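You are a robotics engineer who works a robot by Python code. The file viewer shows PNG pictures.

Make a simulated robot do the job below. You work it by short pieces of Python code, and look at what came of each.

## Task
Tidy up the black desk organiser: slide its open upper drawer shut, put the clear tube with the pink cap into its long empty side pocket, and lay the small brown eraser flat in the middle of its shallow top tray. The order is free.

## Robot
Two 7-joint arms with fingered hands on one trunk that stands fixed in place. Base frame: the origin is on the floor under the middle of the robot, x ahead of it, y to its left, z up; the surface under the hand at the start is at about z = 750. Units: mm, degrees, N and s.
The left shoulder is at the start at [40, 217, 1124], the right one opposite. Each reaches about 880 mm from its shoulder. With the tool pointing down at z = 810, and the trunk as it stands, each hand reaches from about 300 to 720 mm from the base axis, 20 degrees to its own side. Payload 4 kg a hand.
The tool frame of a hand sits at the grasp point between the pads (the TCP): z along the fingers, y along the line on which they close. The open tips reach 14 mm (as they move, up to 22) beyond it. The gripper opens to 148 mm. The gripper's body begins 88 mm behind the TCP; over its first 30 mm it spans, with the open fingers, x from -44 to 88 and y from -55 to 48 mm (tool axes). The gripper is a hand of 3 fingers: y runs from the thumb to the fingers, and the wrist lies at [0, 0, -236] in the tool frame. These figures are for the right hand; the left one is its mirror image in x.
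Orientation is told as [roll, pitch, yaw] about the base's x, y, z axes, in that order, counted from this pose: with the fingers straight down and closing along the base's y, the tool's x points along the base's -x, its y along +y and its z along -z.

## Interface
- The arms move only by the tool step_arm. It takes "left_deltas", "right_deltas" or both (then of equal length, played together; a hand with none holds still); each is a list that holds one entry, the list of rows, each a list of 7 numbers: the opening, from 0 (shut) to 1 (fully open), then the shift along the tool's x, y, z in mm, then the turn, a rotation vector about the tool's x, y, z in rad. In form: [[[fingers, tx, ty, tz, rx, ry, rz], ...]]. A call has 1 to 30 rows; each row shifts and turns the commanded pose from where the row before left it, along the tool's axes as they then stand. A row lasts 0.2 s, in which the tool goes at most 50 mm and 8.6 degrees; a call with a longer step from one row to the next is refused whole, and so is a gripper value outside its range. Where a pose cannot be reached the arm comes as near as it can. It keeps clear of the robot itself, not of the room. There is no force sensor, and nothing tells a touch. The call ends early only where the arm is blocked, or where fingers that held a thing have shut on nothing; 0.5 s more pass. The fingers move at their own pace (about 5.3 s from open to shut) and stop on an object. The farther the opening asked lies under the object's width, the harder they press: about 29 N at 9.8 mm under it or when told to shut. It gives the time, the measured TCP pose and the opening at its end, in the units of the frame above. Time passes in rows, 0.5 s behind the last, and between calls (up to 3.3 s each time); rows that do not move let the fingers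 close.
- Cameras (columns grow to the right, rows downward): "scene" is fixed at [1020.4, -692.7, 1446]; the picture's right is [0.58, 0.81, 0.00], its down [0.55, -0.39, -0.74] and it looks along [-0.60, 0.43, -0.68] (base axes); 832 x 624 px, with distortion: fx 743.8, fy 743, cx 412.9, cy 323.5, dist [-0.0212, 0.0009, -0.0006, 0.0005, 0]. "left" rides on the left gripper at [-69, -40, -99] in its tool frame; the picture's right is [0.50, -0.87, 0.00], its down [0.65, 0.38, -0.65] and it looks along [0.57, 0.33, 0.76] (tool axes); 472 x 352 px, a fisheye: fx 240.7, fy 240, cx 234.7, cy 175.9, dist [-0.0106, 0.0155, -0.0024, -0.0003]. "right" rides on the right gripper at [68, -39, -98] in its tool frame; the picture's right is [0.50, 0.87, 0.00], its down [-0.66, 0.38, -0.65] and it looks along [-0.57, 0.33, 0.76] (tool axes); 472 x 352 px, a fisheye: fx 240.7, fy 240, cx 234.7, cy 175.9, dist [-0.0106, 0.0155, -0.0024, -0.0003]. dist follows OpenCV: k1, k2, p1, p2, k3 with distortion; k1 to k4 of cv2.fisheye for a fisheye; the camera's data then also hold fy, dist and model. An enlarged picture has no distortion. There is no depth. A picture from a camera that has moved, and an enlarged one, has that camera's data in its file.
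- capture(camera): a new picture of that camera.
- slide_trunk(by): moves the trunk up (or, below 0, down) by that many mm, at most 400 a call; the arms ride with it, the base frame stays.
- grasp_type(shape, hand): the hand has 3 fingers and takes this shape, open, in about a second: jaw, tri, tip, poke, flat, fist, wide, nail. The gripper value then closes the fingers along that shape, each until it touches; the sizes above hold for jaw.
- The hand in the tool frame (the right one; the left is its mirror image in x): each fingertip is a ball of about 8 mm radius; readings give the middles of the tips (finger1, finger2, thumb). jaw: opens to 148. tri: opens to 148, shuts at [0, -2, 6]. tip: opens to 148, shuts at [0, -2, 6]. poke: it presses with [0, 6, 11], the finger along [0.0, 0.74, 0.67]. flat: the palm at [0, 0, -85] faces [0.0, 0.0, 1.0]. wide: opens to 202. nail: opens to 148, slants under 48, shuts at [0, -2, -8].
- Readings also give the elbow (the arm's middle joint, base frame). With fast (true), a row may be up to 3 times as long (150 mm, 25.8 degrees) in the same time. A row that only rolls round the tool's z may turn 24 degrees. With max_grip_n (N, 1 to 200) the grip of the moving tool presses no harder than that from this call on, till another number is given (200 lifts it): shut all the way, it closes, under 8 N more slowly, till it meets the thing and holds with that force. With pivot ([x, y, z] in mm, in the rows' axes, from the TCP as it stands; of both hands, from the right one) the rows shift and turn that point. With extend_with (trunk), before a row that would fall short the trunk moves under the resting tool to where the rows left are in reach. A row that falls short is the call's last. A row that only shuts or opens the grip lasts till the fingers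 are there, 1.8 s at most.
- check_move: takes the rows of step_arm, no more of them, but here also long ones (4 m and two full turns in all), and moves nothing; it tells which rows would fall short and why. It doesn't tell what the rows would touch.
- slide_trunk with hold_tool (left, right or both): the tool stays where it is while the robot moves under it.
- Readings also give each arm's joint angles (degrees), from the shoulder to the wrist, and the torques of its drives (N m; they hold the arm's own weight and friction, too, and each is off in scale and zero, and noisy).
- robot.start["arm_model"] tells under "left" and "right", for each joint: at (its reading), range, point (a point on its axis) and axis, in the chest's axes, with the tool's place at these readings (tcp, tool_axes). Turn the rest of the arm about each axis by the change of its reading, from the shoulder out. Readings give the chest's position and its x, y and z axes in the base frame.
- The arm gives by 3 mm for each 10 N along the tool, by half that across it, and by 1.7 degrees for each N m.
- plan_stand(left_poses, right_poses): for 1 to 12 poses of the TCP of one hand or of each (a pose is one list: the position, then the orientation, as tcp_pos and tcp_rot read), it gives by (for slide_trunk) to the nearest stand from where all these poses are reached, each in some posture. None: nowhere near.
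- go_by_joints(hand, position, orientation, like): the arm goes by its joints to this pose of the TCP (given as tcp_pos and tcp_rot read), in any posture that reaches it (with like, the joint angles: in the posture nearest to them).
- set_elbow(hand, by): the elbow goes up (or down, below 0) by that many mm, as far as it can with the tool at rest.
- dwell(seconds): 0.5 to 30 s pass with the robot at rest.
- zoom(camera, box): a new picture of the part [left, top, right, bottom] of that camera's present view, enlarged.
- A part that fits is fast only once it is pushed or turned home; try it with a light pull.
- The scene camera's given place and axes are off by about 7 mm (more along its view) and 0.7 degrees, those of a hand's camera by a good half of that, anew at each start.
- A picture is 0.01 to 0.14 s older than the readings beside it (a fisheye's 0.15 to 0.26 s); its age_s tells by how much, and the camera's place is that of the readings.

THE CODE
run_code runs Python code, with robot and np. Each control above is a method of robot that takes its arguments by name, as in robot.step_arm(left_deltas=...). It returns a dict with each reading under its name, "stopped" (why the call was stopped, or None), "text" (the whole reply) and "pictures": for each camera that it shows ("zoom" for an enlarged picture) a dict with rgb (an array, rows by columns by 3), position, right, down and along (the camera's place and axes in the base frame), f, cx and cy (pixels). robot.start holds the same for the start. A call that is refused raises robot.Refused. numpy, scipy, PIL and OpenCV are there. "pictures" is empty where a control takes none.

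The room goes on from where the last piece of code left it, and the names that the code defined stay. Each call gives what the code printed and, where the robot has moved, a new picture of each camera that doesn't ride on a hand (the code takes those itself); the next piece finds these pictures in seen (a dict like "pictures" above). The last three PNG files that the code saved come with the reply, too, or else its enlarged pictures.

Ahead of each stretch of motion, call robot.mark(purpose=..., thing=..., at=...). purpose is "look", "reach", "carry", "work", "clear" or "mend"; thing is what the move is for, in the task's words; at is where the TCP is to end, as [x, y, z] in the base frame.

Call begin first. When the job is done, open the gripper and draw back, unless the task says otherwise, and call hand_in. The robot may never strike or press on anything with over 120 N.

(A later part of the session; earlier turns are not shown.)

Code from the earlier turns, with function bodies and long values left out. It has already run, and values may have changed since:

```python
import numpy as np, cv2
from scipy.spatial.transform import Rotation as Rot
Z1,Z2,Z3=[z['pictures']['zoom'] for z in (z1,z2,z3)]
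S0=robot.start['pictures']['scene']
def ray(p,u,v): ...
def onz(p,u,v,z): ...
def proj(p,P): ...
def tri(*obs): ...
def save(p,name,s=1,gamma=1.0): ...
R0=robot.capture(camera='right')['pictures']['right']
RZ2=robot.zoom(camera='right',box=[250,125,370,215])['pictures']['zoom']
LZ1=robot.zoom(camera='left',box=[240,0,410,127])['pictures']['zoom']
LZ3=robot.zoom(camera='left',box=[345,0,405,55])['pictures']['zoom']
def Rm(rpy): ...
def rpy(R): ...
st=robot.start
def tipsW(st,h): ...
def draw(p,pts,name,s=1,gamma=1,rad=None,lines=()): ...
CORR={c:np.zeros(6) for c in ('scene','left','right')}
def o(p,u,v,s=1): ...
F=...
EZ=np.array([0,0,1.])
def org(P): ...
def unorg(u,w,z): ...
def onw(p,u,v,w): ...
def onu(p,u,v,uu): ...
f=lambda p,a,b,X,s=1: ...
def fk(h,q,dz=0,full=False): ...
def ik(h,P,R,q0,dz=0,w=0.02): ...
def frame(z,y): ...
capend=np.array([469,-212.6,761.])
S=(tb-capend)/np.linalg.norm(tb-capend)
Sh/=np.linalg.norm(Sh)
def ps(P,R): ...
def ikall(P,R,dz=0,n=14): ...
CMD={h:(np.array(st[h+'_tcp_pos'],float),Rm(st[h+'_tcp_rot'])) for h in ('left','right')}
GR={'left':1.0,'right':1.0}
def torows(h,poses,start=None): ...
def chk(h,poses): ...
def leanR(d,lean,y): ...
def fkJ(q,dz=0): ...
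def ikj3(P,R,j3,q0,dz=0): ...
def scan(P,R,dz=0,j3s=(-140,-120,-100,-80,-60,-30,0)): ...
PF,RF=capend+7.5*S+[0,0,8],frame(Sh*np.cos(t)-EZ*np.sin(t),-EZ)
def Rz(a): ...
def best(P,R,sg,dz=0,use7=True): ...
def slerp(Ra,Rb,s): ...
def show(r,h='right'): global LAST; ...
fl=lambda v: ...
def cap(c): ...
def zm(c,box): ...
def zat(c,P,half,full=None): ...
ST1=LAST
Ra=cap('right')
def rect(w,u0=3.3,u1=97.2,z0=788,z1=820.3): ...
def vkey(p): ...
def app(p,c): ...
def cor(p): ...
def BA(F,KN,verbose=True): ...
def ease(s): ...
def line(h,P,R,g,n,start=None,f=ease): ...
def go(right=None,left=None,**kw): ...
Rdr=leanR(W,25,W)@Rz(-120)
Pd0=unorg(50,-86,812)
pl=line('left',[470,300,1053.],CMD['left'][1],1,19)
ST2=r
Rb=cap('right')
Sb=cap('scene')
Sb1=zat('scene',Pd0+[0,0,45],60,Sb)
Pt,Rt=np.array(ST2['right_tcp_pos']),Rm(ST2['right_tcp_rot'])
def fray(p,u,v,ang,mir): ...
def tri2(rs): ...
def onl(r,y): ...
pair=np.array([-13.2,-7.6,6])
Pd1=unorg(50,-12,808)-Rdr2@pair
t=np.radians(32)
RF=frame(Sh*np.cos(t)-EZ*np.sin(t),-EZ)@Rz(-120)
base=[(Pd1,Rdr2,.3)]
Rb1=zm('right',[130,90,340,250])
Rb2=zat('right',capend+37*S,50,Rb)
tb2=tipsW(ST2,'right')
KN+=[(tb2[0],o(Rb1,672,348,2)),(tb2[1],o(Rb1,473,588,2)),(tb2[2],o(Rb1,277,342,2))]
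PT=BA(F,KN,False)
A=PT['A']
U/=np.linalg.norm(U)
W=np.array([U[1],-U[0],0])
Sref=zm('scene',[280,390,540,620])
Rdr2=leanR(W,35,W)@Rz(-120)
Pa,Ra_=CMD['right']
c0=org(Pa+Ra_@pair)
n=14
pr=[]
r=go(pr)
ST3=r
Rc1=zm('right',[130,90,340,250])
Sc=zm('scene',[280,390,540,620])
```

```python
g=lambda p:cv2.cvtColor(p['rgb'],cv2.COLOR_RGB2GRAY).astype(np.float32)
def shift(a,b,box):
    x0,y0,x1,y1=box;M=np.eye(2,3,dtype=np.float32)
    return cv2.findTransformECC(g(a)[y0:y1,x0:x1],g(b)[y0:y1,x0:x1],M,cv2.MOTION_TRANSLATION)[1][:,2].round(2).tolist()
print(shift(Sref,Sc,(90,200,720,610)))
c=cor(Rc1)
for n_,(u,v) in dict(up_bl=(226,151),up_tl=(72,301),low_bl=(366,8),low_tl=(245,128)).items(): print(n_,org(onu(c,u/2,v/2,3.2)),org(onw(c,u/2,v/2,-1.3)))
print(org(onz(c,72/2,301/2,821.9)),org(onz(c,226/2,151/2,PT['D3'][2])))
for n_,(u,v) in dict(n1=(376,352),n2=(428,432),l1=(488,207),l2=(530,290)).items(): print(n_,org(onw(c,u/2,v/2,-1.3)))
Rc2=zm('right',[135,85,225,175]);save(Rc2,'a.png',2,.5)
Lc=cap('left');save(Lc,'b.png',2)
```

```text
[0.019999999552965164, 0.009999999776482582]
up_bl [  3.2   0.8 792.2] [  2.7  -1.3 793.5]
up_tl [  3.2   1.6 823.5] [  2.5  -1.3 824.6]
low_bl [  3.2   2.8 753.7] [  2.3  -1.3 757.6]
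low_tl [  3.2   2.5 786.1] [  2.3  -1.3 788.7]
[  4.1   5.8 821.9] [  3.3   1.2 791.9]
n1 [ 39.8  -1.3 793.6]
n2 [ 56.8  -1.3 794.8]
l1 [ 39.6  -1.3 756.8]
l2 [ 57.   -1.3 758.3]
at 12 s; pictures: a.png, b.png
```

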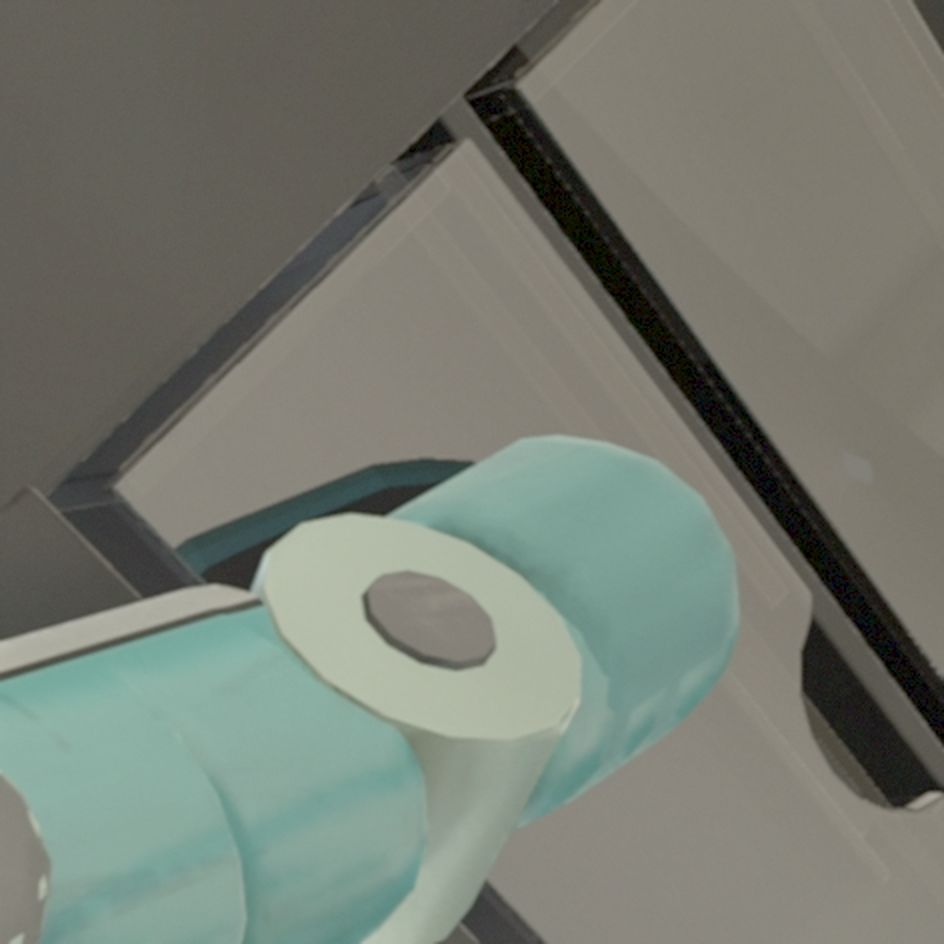

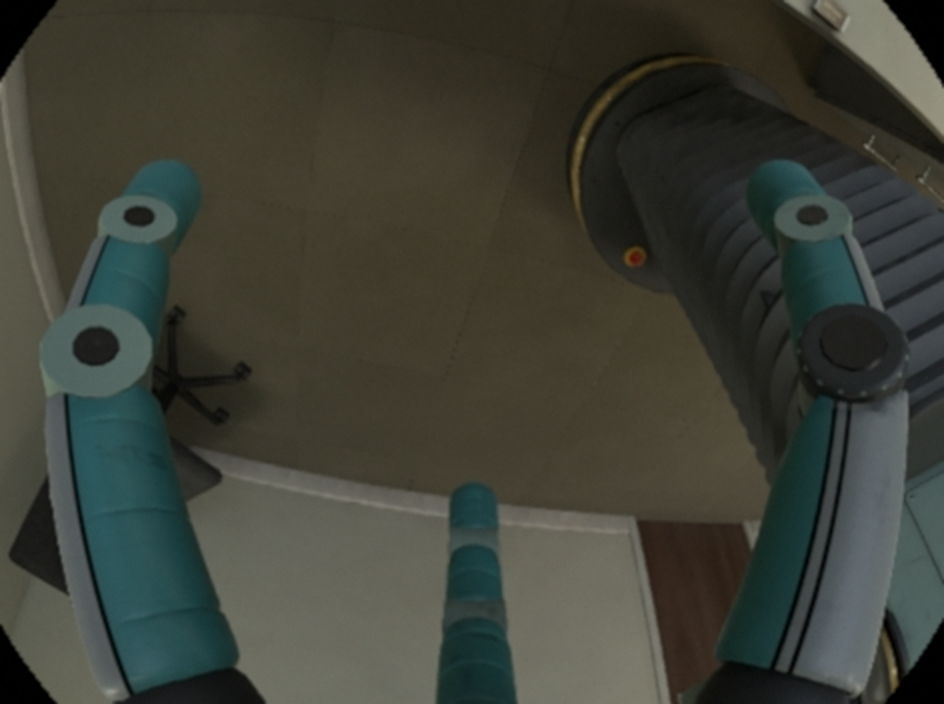

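```python
pr=line('right',CMD['right'][0]+2.0*W,Rdr2,.3,2)
robot.mark(purpose='work',thing='open upper drawer of the black desk organiser',at=fl(pr[-1][0]))
r=go(pr);ST4=r
print([org(x) for x in tipsW(r,'right')])
Sd=zm('scene',[280,390,540,620]);print(shift(Sref,Sd,(90,200,720,610)))
Rd2=zm('right',[135,85,225,175]);save(Rd2,'a.png',2,.5)
Rd1=zm('right',[130,90,340,250]);save(Rd1,'b.png',2,.6)
```

```text
t 12.9 stopped None
  tcp_pos [603.1, -403.6, 806.5]
  tcp_rot [-19.2, -29.5, 1.9]
  grip_width 43.8
  fingertips [[26.0, 15.2, 6.1], [-26.4, 14.6, 5.5], [-0.4, -29.8, 6.3]]
  joint angles [84.7, 53.4, -104.9, 96.7, -155.8, 80.3, 128.5]
  joint torques [15.03, -0.19, 5.61, 0.11, -0.65, -0.25, -0.07]
  elbow [276.6, -490.9, 1092.3]
  chest [4.4, -0.2, 1121.9] cmd [ 605.  -404.2  805.2] [-19.3 -29.8   1.7]
[array([ 49.8, -46.7, 784.3]), array([ 75.7,  -9.6, 810.8]), array([ 24.3,  -9.2, 810. ])]
[0.3100000023841858, 1.2100000381469727]
at 13 s; pictures: scene, a.png, b.png
```

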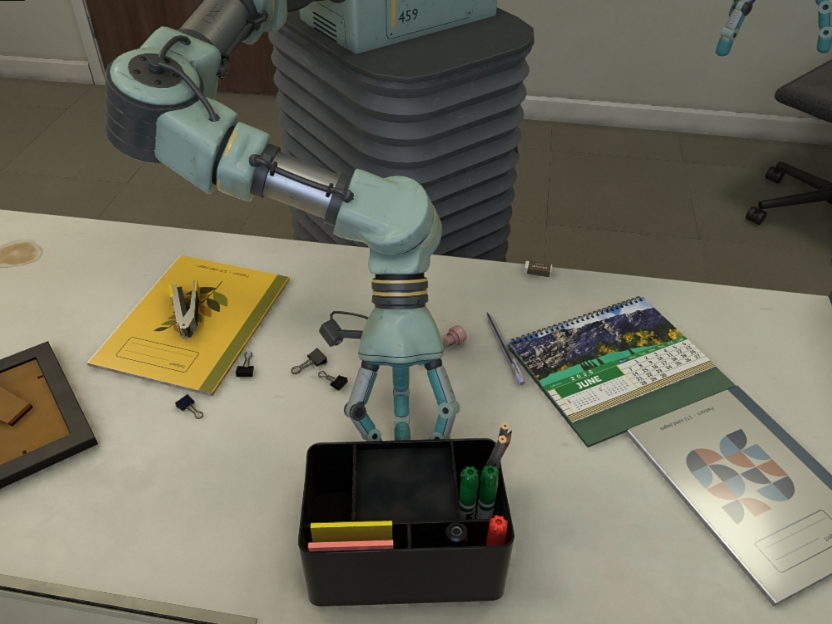

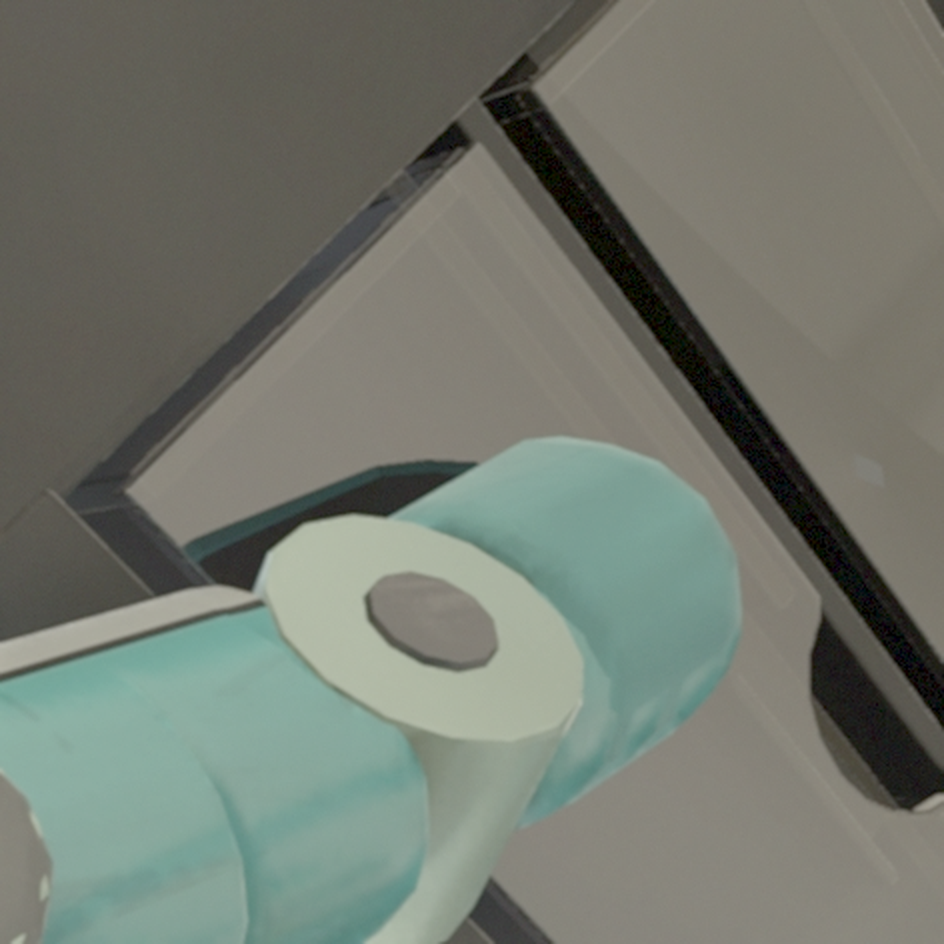

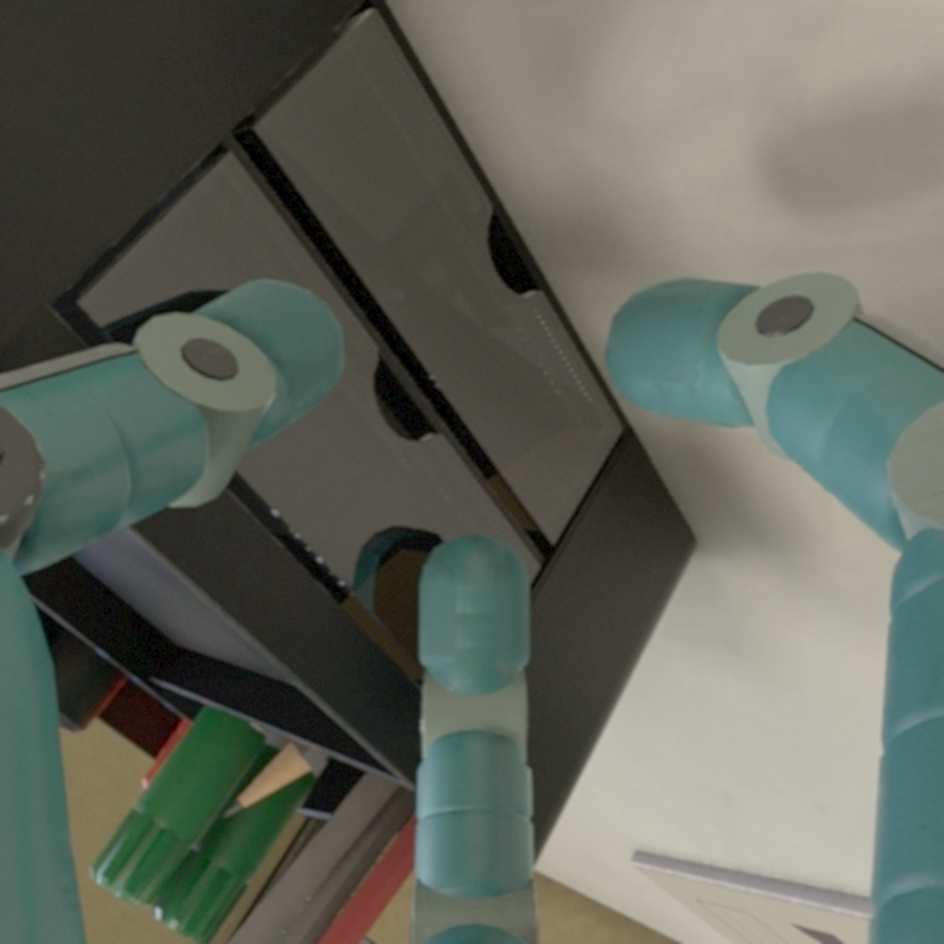

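```python
for p,s_ in ((R0,st),(Ra,ST1),(Rb,ST2),(Rc1,ST3),(Rd1,ST4)): print(Rm(s_['right_tcp_rot']).T@(p['position']-s_['right_tcp_pos']))
F['B'].append(o(Rc1,400,778,2));F['uptl'].append(o(Rc1,42,304,2));F['lowtr'].append(o(Rc1,547,545,2))
F['pencil']=F['pencil'][:2]
PT=BA(F,KN,True)
tb=PT['tubeb'];S=(tb-PT['plug']);S/=np.linalg.norm(S);print('S',S*1000)
def circ(C,ax,r):
    a=np.cross(ax,[1,0,0.]);a/=np.linalg.norm(a);b=np.cross(ax,a)
    return [C+r*(a*np.cos(t)+b*np.sin(t)) for t in np.linspace(0,2*np.pi,25)]
ls=[circ(tb,S,10.2),circ(tb-60*S,S,12.3),circ(tb-75*S,S,9.5)]
draw(cor(Z2),[],'a.png',1.2,lines=ls);draw(cor(LZ3),[],'b.png',2,lines=ls)
Z7=zm('scene',[470,295,590,395]);save(Z7,'c.png',1.2)
print('pen end',tri((cor(S0),522,383),(cor(RZ2),58,303),(cor(LZ1),214,5)))
print('cal corner',tri((cor(RZ2),144,267),(cor(LZ1),182,168)))
```

```text
[ 69.5 -39.7 -97.9]
[ 69.8 -38.2 -97.7]
[ 68.7 -39.1 -99.7]
[  69.   -39.  -100.1]
[ 69.4 -38.7 -98.2]
scene [0.17, -3.58, -0.85, -0.37, 0.19, -0.19]
left [-0.06, -2.28, 15.01, 0.23, -0.05, 0.07]
right [-0.23, 0.09, -8.57, -0.17, -0.08, -0.04]
left [ 591.  -57. 1152.] [-0.01, -0.18, 0.1, 0.03, -0.01, 0.01]
right [ 239. -501. 1213.] [-0.28, 0.21, 0.37, 0.02, -0.11, -0.06]
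right [ 382. -400. 1029.] [-0.36, 0.69, -0.63, -0.07, 0.08, 0.15]
right [ 448. -385.  884.] [-0.6, -0.44, 0.28, 0.01, -0.06, -0.03]
right [ 490. -412.  866.] [2.04, -0.42, -0.13, 0.02, 0.06, -0.03]
A [ 597.  -459.3  838.2] [0.1, 0.2, 0.1]
B [ 652.3 -376.3  837.9] [0.5, 0.9, 0.2, 0.2, 1.5]
D1 [ 556.3 -428.5  822.2] [0.1, 0.3, 0.1, 0.2]
D2 [ 608.  -350.5  822.1] [0.2, 0.2, 0.1]
yel1 [ 657.8 -545.7  845.2] [0.1, 0.1]
yel2 [ 698.9 -482.3  844.4] [0.2, 0.2]
pink1 [ 680.4 -560.2  856.1] [0.2, 0.2]
pencil [ 719.7 -371.6  925. ] [0.0, 0.0]
pencil2 [ 727.4 -380.   920.2] [0.2, 0.2]
blk [ 747.6 -445.3  856.8] [0.2, 0.2]
pentip [ 451.9 -153.1  753. ] [0.2, 0.3, 0.3]
tubeb [ 474.7 -288.2  759.5] [0.3, 0.4, 0.1, 0.1, 0.4]
plug [ 472.2 -241.1  761.3] [0.2, 0.2, 0.0, 0.0]
e1 [417.6 -45.9 759.2] [0.2, 0.3, 0.3, 0.2]
e2 [442.4 -24.8 759.4] [0.3, 0.1, 0.2, 0.4]
e3 [430.2 -11.1 759.9] [0.2, 0.1, 0.1]
e4 [405.8 -32.6 759.9] [0.1, 0.2, 0.1, 0.2]
D3 [ 555.2 -428.5  792.1] [0.2, 0.3, 0.2]
D4 [ 606.6 -350.7  792. ] [0.5, 0.5]
uptl [ 595.7 -457.   825.5] [0.3, 0.1, 0.2]
uptr [ 650.  -376.3  825. ] [0.2, 0.2]
lowbl [ 597.3 -456.5  754. ] [0.1, 0.1, 0.2]
lowtr [ 648.1 -377.9  786.3] [0.5, 0.3, 0.4]
T2 [ 731.2 -429.2  838.8] [0.0, 0.0]
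S [  54.2 -997.8  -39.1]
pen end (array([ 581.8, -204.1,  754.1]), [0.5, 0.5, 0.5])
cal corner (array([ 516.5, -170.1,  755.7]), [0.0, 0.0])
at 13 s; pictures: a.png, b.png, c.png
```

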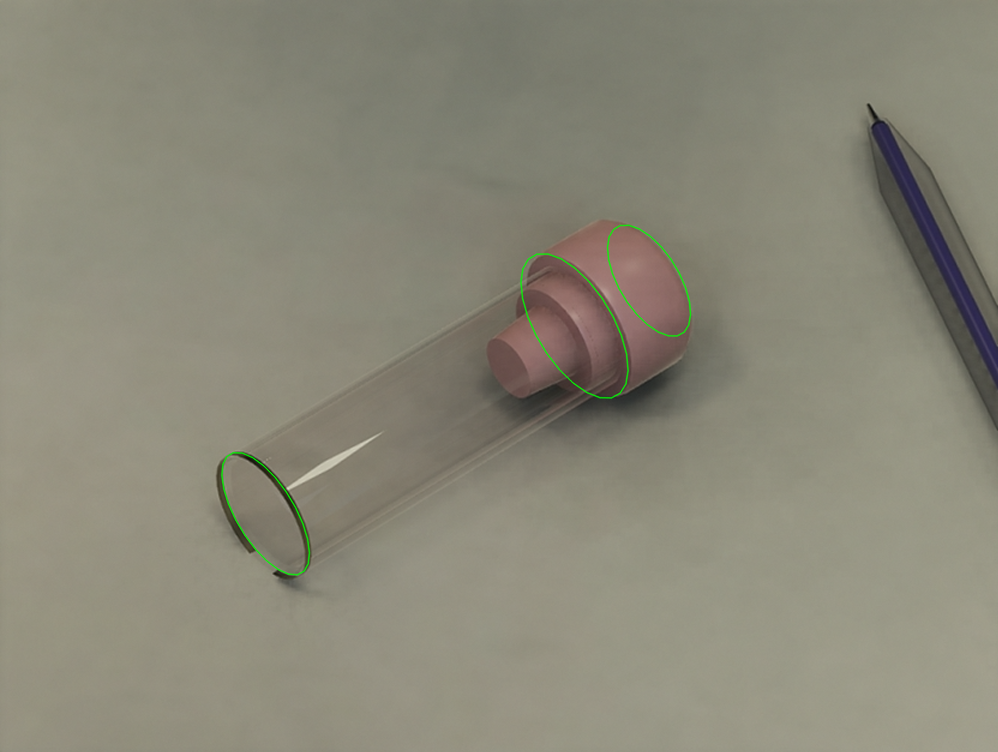

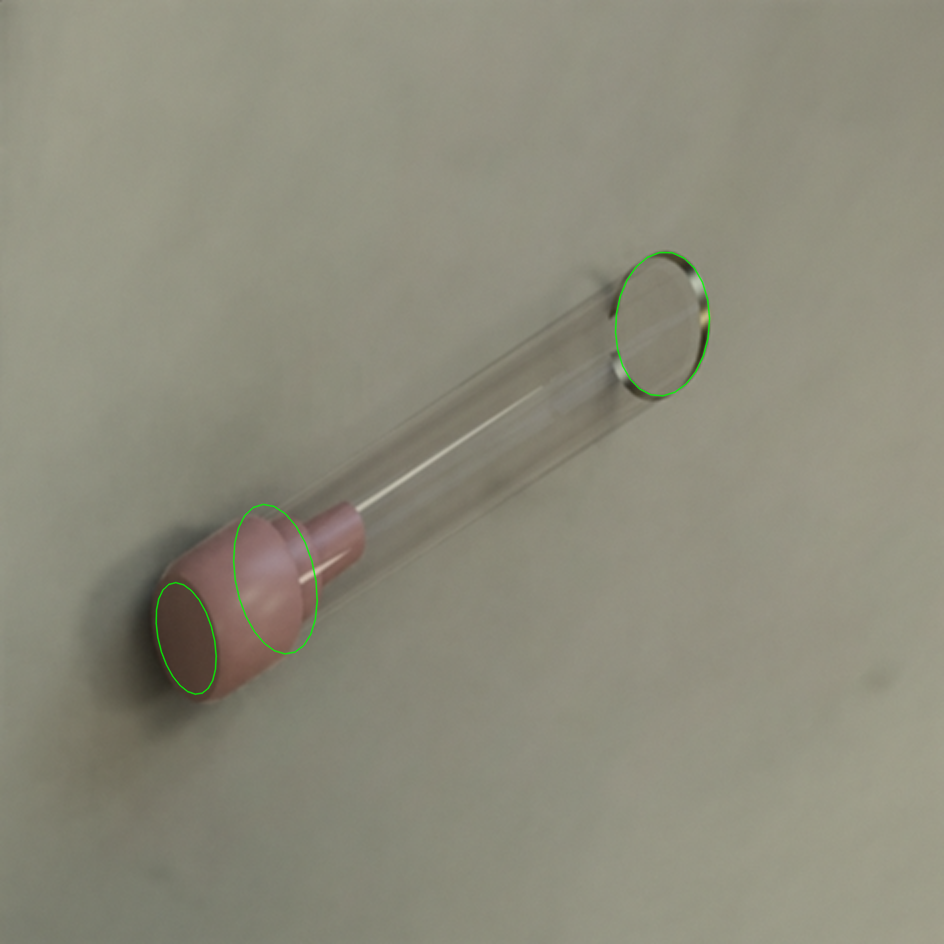

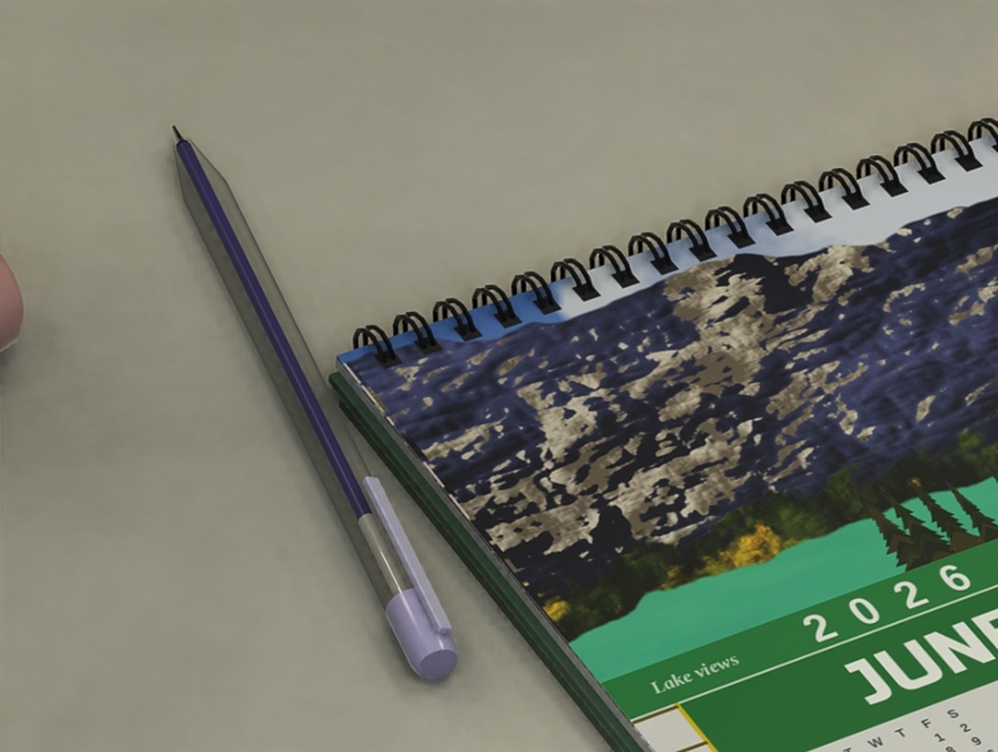

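```python
from scipy.interpolate import CubicSpline
A=PT['A']+0.5*W;U=PT['B']-PT['A'];U[2]=0;U/=np.linalg.norm(U);W=np.array([U[1],-U[0],0])
ZT=749.7
def handpts(r=(30,30,30)):
    out=[]
    for ang,rr in zip((30,150,270),r):
        k=np.array([[rr,0,6],[45+(rr-30)*.75,0,-10+(30-rr)*.15],[56+(rr-30)*.35,0,-43],[38,0,-90]])
        for i in range(3):
            for s in np.linspace(0,1,4): out.append((Rz(ang)@(k[i]+(k[i+1]-k[i])*s),8.7 if i==0 else 10))
    out+=[(np.array([0,0,-115.]),52),(np.array([75,-43,-107.]),22),(np.array([0,0,-170.]),42),(np.array([0,0,-236.]),65)]
    return np.array([p for p,_ in out]),np.array([r_ for _,r_ in out])
def clear(P,R,r=(30,30,30)):
    pts,rad=handpts(r);w=P+pts@R.T;oo=np.array([org(x) for x in w])
    dbox=np.linalg.norm(np.maximum(0,np.maximum(np.array([-50,-2,700])-oo,oo-[151,127,838.3])),axis=1)-rad
    def seg(a,b,rr):
        a=np.array(a,float);b=np.array(b,float);t=np.clip((w-a)@(b-a)/((b-a)@(b-a)),0,1);return (np.linalg.norm(w-a-t[:,None]*(b-a),axis=1)-rad-rr).min()
    pens=min(seg(unorg(110,72,830),unorg(110,71,872),10),seg(unorg(129,72,830),unorg(129,70,872),10),seg(unorg(125,30,838),unorg(141,55,925),6),seg(unorg(125,35,838),unorg(138,66,920),6))
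    return dict(table=round((w[:,2]-rad).min()-ZT,1),org=round(dbox.min(),1),pens=round(pens,1),tube=round(seg(tb,tb-70*S,12.5),1),pen=round(seg([452,-153,754],[582,-204,754],5),1))
def bez(Ps,s):
    Ps=[np.array(p,float) for p in Ps]
    while len(Ps)>1: Ps=[a+(b-a)*s for a,b in zip(Ps,Ps[1:])]
    return Ps[0]
def trap(s,a=.25):
    v=1/(1-a)
    return v*s*s/(2*a) if s<a else (1-v*(1-s)**2/(2*a) if s>1-a else v*(s-a/2))
def win(s,a,b,f=trap): return f(float(np.clip((s-a)/(b-a),0,1)))
def lim(h,ps_):
    rows=np.array(torows(h,ps_));return len(rows),np.linalg.norm(rows[:,1:4],axis=1).max().round(1),np.degrees(np.linalg.norm(rows[:,4:],axis=1)).max().round(1)
Sh=S*[1,1,0];Sh/=np.linalg.norm(Sh)
t=np.radians(39);RFc=frame(Sh*np.cos(t)-EZ*np.sin(t),-EZ);RF=RFc@Rz(-120)
pinch=tb-67.5*S
PF=pinch-RFc@[0,11.9,6]
Ppre=PF-18*RF[:,2]+[0,0,14]
Pa,Ra_=CMD['right'];print(np.degrees(np.linalg.norm(Rot.from_matrix(Ra_.T@RF).as_rotvec())),PF,Ppre,clear(PF,RF))
n=26
pr=[(bez([Pa,Pa-90*W+[0,0,15],Ppre+[10,-25,45],Ppre],trap(i/n,.2)),slerp(Ra_,RF,win(i/n,.08,1,lambda s:trap(s,.15))),.3) for i in range(1,n+1)]
print(lim('right',pr))
for p in pr[::3]: print(p[0],clear(p[0],p[1]))
print(chk('right',pr+[(PF,RF,.3)]))
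```

```text
141.60684135906146 [ 471.2 -223.6  775.1] [ 470.5 -209.7  800.5] {'table': np.float64(1.3), 'org': np.float64(198.5), 'pens': np.float64(230.9), 'tube': np.float64(4.9), 'pen': np.float64(4.8)}
(26, np.float64(14.1), np.float64(7.0))
[ 603.9 -403.5  805.4] {'table': np.float64(24.9), 'org': np.float64(-0.9), 'pens': np.float64(41.2), 'tube': np.float64(92.4), 'pen': np.float64(158.6)}
[ 588.8 -392.1  808.6] {'table': np.float64(28.6), 'org': np.float64(16.9), 'pens': np.float64(56.3), 'tube': np.float64(79.2), 'pen': np.float64(156.4)}
[ 560.9 -364.8  815.3] {'table': np.float64(38.8), 'org': np.float64(46.3), 'pens': np.float64(96.4), 'tube': np.float64(66.2), 'pen': np.float64(128.9)}
[ 535.3 -331.9  821.5] {'table': np.float64(51.1), 'org': np.float64(77.9), 'pens': np.float64(121.3), 'tube': np.float64(54.8), 'pen': np.float64(97.2)}
[ 513.4 -297.6  825.3] {'table': np.float64(49.3), 'org': np.float64(110.3), 'pens': np.float64(140.1), 'tube': np.float64(44.7), 'pen': np.float64(77.1)}
[ 495.5 -264.9  825.4] {'table': np.float64(46.1), 'org': np.float64(142.4), 'pens': np.float64(168.4), 'tube': np.float64(26.1), 'pen': np.float64(61.0)}
[ 482.  -236.7  820.3] {'table': np.float64(40.6), 'org': np.float64(173.4), 'pens': np.float64(201.1), 'tube': np.float64(15.8), 'pen': np.float64(48.6)}
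[ 473.3 -216.7  809.3] {'table': np.float64(32.0), 'org': np.float64(200.8), 'pens': np.float64(232.2), 'tube': np.float64(15.0), 'pen': np.float64(40.1)}
[ 470.6 -210.   801.1] {'table': np.float64(27.0), 'org': np.float64(214.6), 'pens': np.float64(246.1), 'tube': np.float64(15.9), 'pen': np.float64(22.9)}
every row is in reach
right fingertips at the last pose, as now bent (base frame): [[472.0, -247.0, 794.0], [445.0, -220.0, 759.0], [497.0, -218.0, 759.0]]
at 13 s; pictures: scene
```

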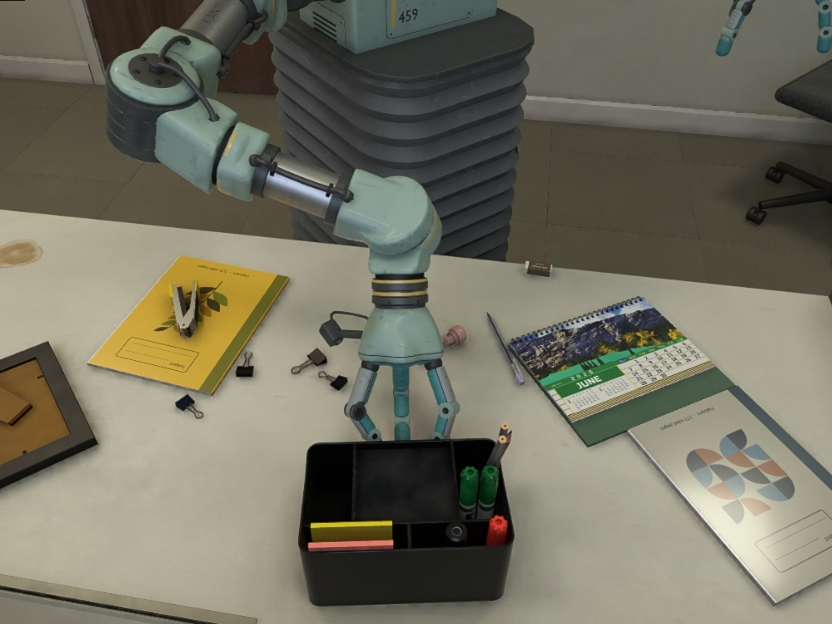

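```python
n=24
pr=[(bez([Pa,Pa-90*W+[0,0,20],Ppre+[10,-20,55],Ppre],trap(i/n,.2)),slerp(Ra_,RF,win(i/n,.08,1,lambda s:trap(s,.15))),.3) for i in range(1,n+1)]
print(lim('right',pr))
robot.mark(purpose='reach',thing='clear tube with the pink cap',at=fl(PF))
r=go(pr);ST5=r
te=tipsW(r,'right');print(te)
Re=cap('right');Se=cap('scene');Se1=zat('scene',pinch+[0,0,20],50,Se);Re1=zat('right',pinch+[0,-8,12],75,Re)
ls=[circ(tb,S,10.2),circ(tb-60.5*S,S,12.3),circ(tb-75*S,S,9.8)]
draw(cor(Se1),te,'a.png',1.5,rad=8,lines=ls);draw(cor(Re1),te,'b.png',2,rad=8,lines=ls)
```

```text
(24, np.float64(15.6), np.float64(7.5))
t 18.5 stopped None
  tcp_pos [471.0, -210.4, 800.6]
  tcp_rot [31.6, 42.5, 135.8]
  grip_width 43.8
  fingertips [[26.0, 15.2, 6.1], [-26.4, 14.6, 5.5], [-0.4, -29.8, 6.3]]
  joint angles [97.9, 3.1, -137.4, 93.9, -128.0, 114.7, 16.1]
  joint torques [17.83, 0.19, 2.73, -0.11, -0.29, 0.42, 0.09]
  elbow [404.8, -212.9, 1153.1]
  chest [5.5, 1.5, 1122.5] cmd [ 470.5 -209.7  800.5] [ 31.7  42.3 135.6]
[[ 472.1 -234.   820.2]
 [ 444.9 -206.4  785. ]
 [ 496.3 -204.2  784.9]]
at 19 s; pictures: scene, a.png, b.png
```

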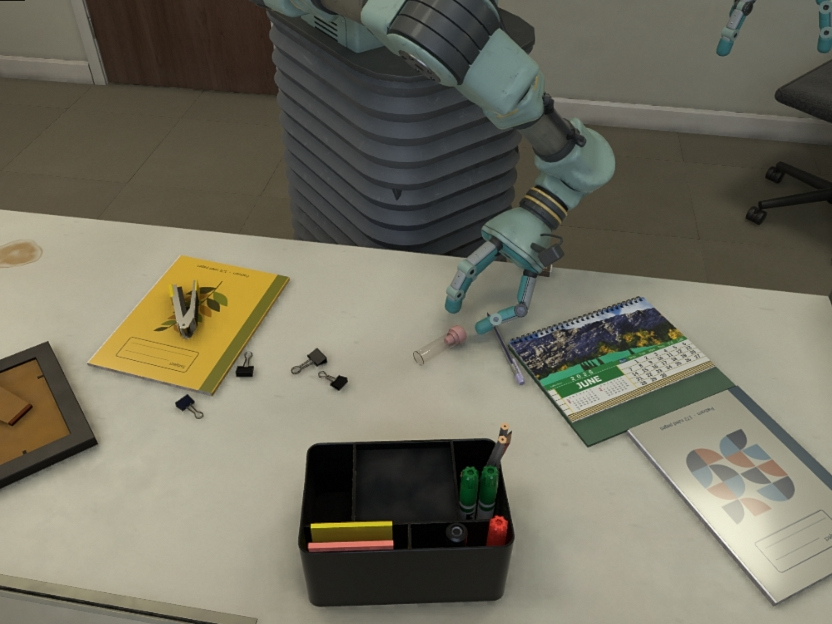

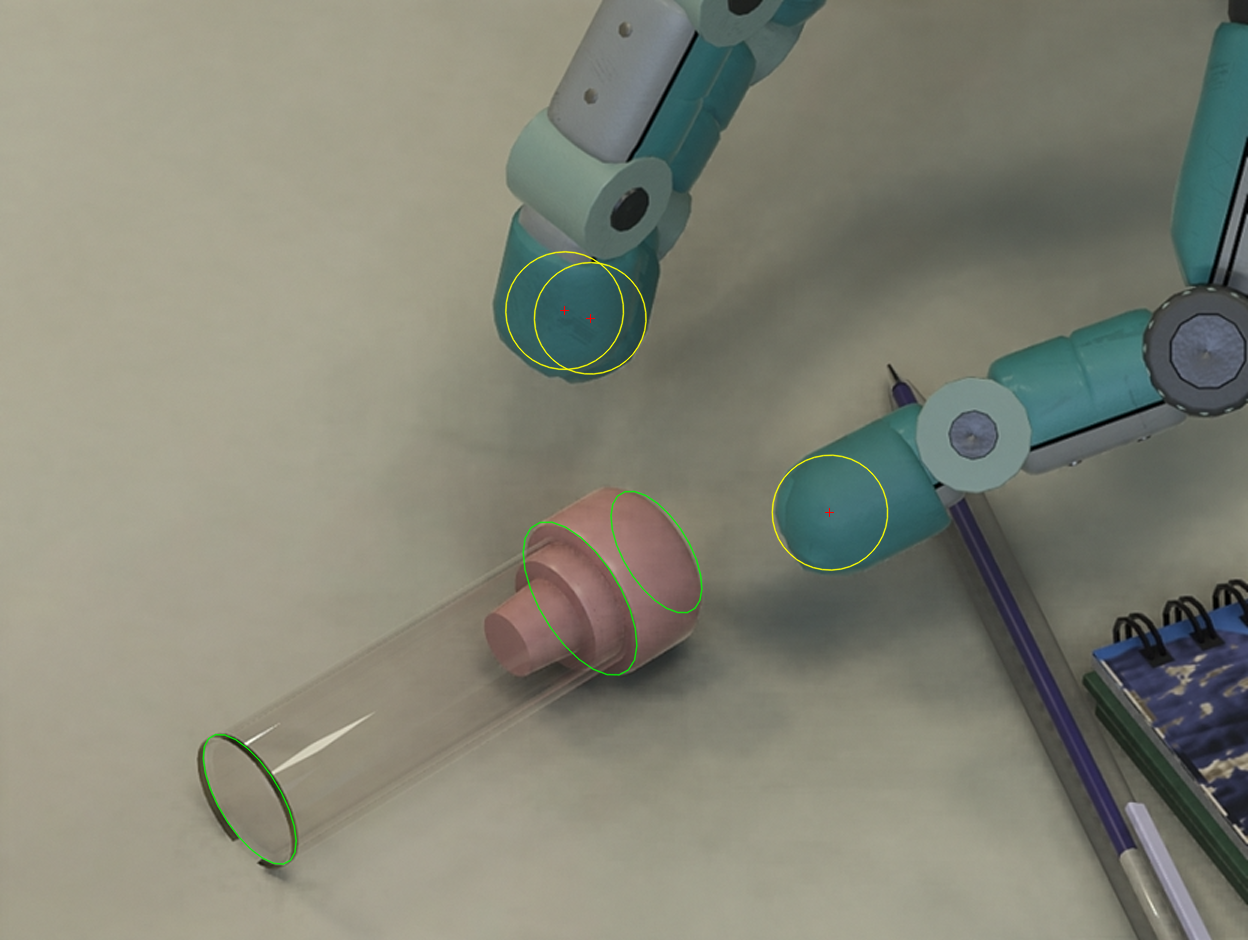

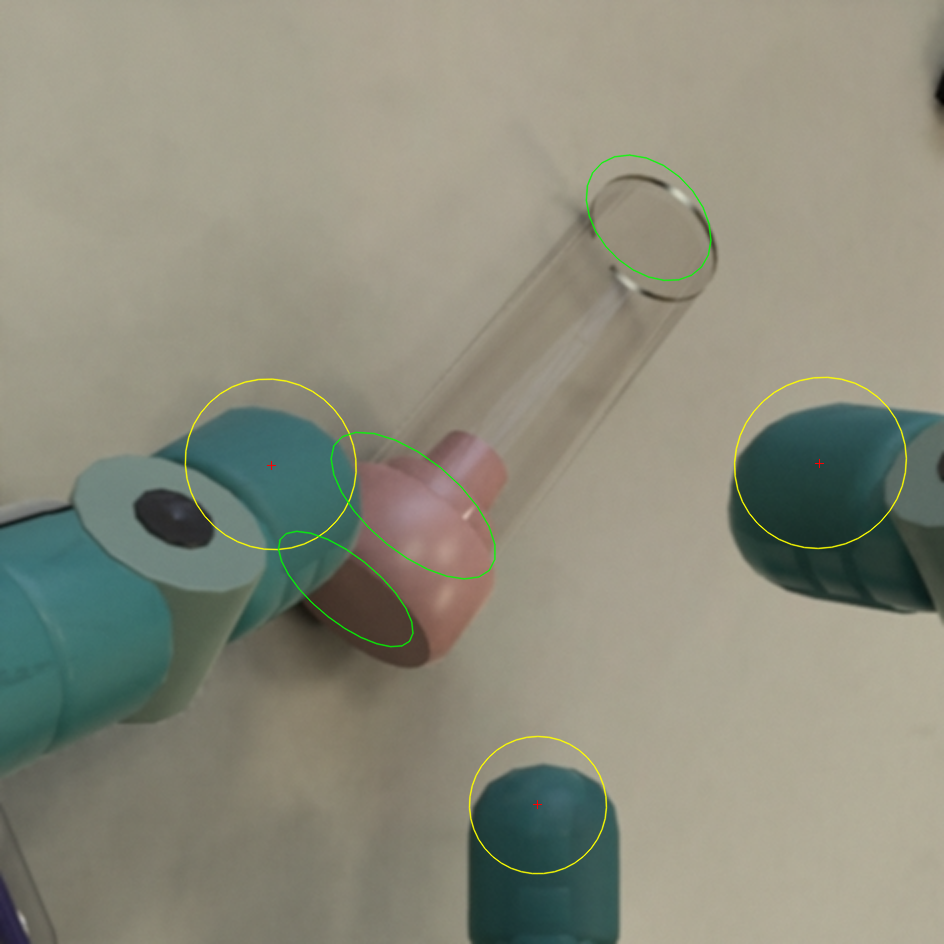

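```python
R5=Rm(ST5['right_tcp_rot']);print(R5.T@(Re['position']-ST5['right_tcp_pos']),R5.T@(Re1['position']-ST5['right_tcp_pos']))
print(np.round(R5.T@np.stack([Re['right'],Re['down'],Re['along']],1),4).tolist())
draw(cor(Re),te,'a.png',2,rad=8,lines=ls)
Re2=zm('right',[130,90,340,250]);draw(cor(Re2),te,'b.png',2,rad=8,lines=ls)
print(shift(Rb1,Re2,(300,130,440,230)),shift(Rb1,Re2,(200,255,275,460)))
```

```text
[ 65.1 -38.  -99.8] [ 65.1 -38.  -99.8]
[[0.5014, -0.6545, -0.5658], [0.8652, 0.3788, 0.3287], [-0.0008, -0.6543, 0.7563]]
[-0.6200000047683716, 1.7300000190734863] [-0.7099999785423279, 3.5199999809265137]
at 19 s; pictures: a.png, b.png
```

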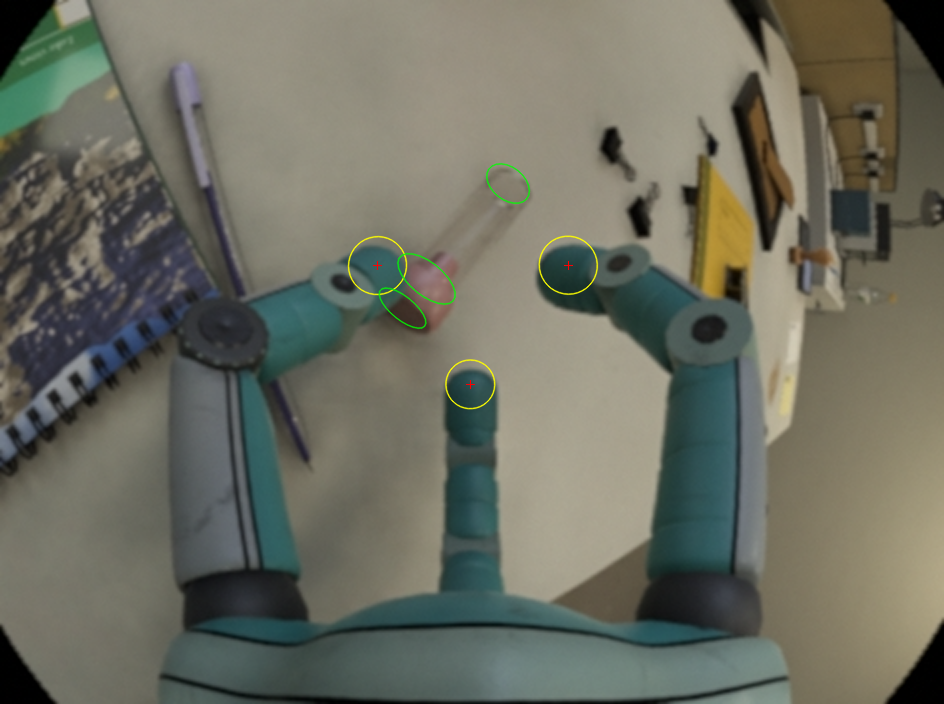

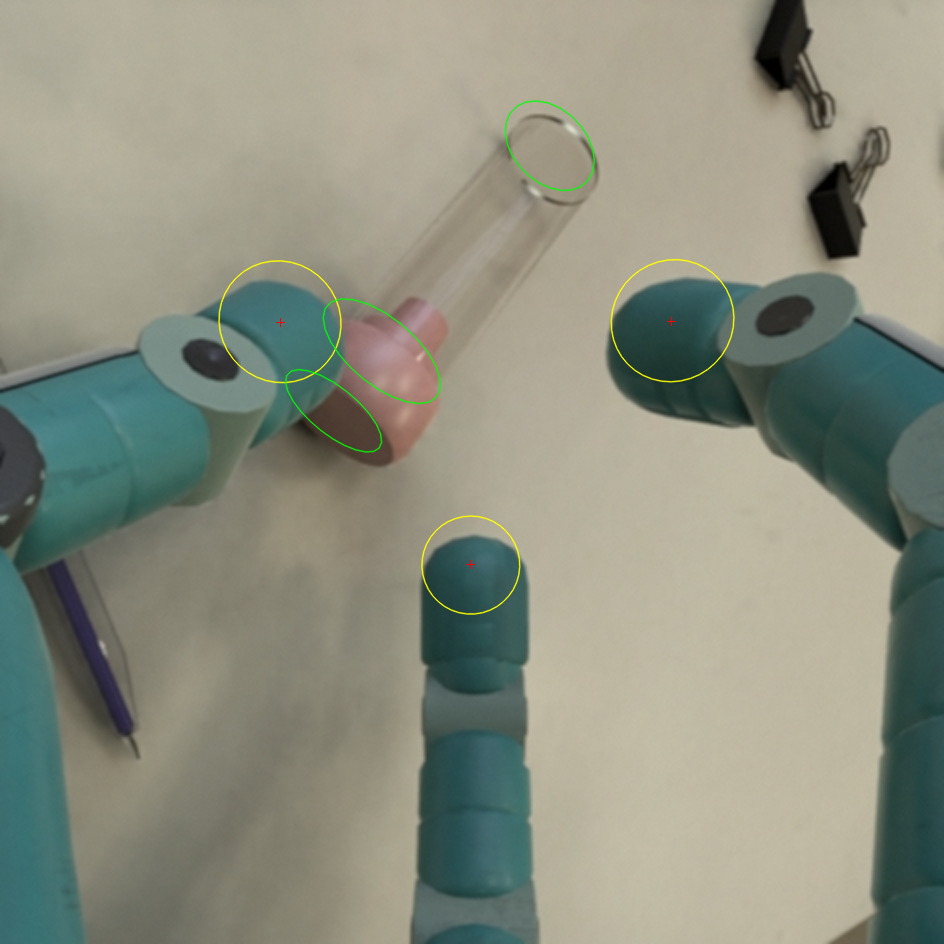

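```python
MOUNT=np.array([69.2,-39,-98.8])
def fixc(p,s_):
    q=dict(p);q['position']=np.array(s_['right_tcp_pos'])+Rm(s_['right_tcp_rot'])@MOUNT;return app(q,CORR['right'])
ce=fixc(Re1,ST5)
draw(ce,te,'a.png',2,rad=8,lines=ls)
print(tri((ce,654/2,238/2),(cor(Se1),247/1.5,799/1.5)),tb)
print(tri((ce,654/2,238/2),(cor(Rb2),427/2,339/2)))
print(tri((fixc(Re2,ST5),139/2,758/2),(cor(Se1),889/1.5,365/1.5)),PT['pentip'])
```

```text
(array([ 475.7, -289.6,  761.6]), [0.5, 0.5]) [ 474.7 -288.2  759.5]
(array([ 474.6, -289.7,  761.8]), [0.6, 0.6])
(array([ 453.2, -155.3,  755.9]), [0.7, 0.7]) [ 451.9 -153.1  753. ]
at 19 s; pictures: a.png
```

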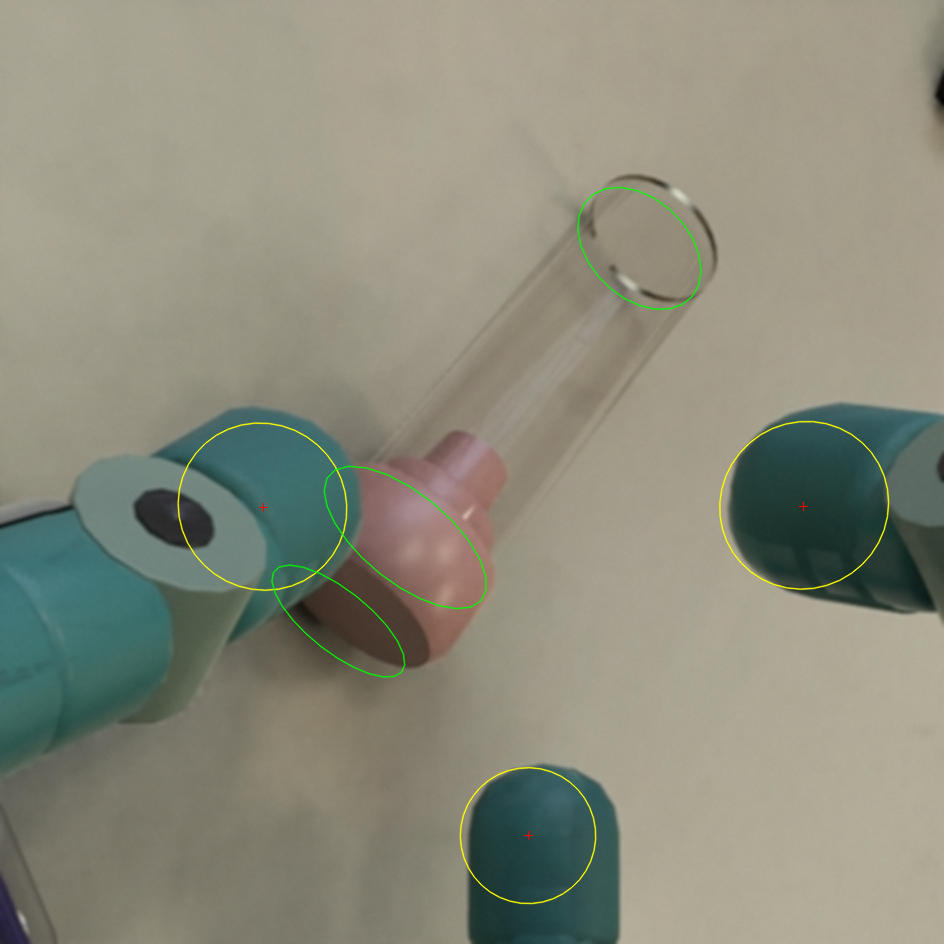

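```python
PG=PF+[0,0,0.6]
Pa=CMD['right'][0];n=6
pr=[(bez([Pa,PG-9*RF[:,2]+[0,0,2],PG],ease(i/n)),RF,.275) for i in range(1,n+1)]
robot.mark(purpose='reach',thing='clear tube with the pink cap',at=fl(PG))
r=go(pr);ST6=r
tf=tipsW(r,'right');print(tf,pinch)
Sf1=zat('scene',pinch+[0,0,20],50,Se);Rf1=zm('right',[130,60,340,250])
draw(cor(Sf1),tf,'a.png',1.5,rad=8,lines=ls);draw(fixc(Rf1,r),tf,'b.png',2,rad=8,lines=ls)
```

```text
t 20.1 stopped None
  tcp_pos [470.3, -223.9, 775.4]
  tcp_rot [31.6, 42.5, 135.7]
  grip_width 39.1
  fingertips [[24.7, 14.5, 5.5], [-24.7, 14.1, 6.4], [0.0, -28.2, 6.5]]
  joint angles [94.9, 4.2, -138.9, 92.5, -129.7, 112.5, 17.3]
  joint torques [17.4, 0.08, 2.3, -0.78, -0.28, 0.4, 0.04]
  elbow [404.1, -225.0, 1131.2]
  chest [5.5, 1.4, 1122.5] cmd [ 471.2 -223.6  775.7] [ 31.7  42.3 135.6]
[[ 471.3 -246.1  794.2]
 [ 445.6 -221.3  760.1]
 [ 494.5 -218.7  760.4]] [ 471.1 -220.8  762.1]
at 20 s; pictures: scene, a.png, b.png
```

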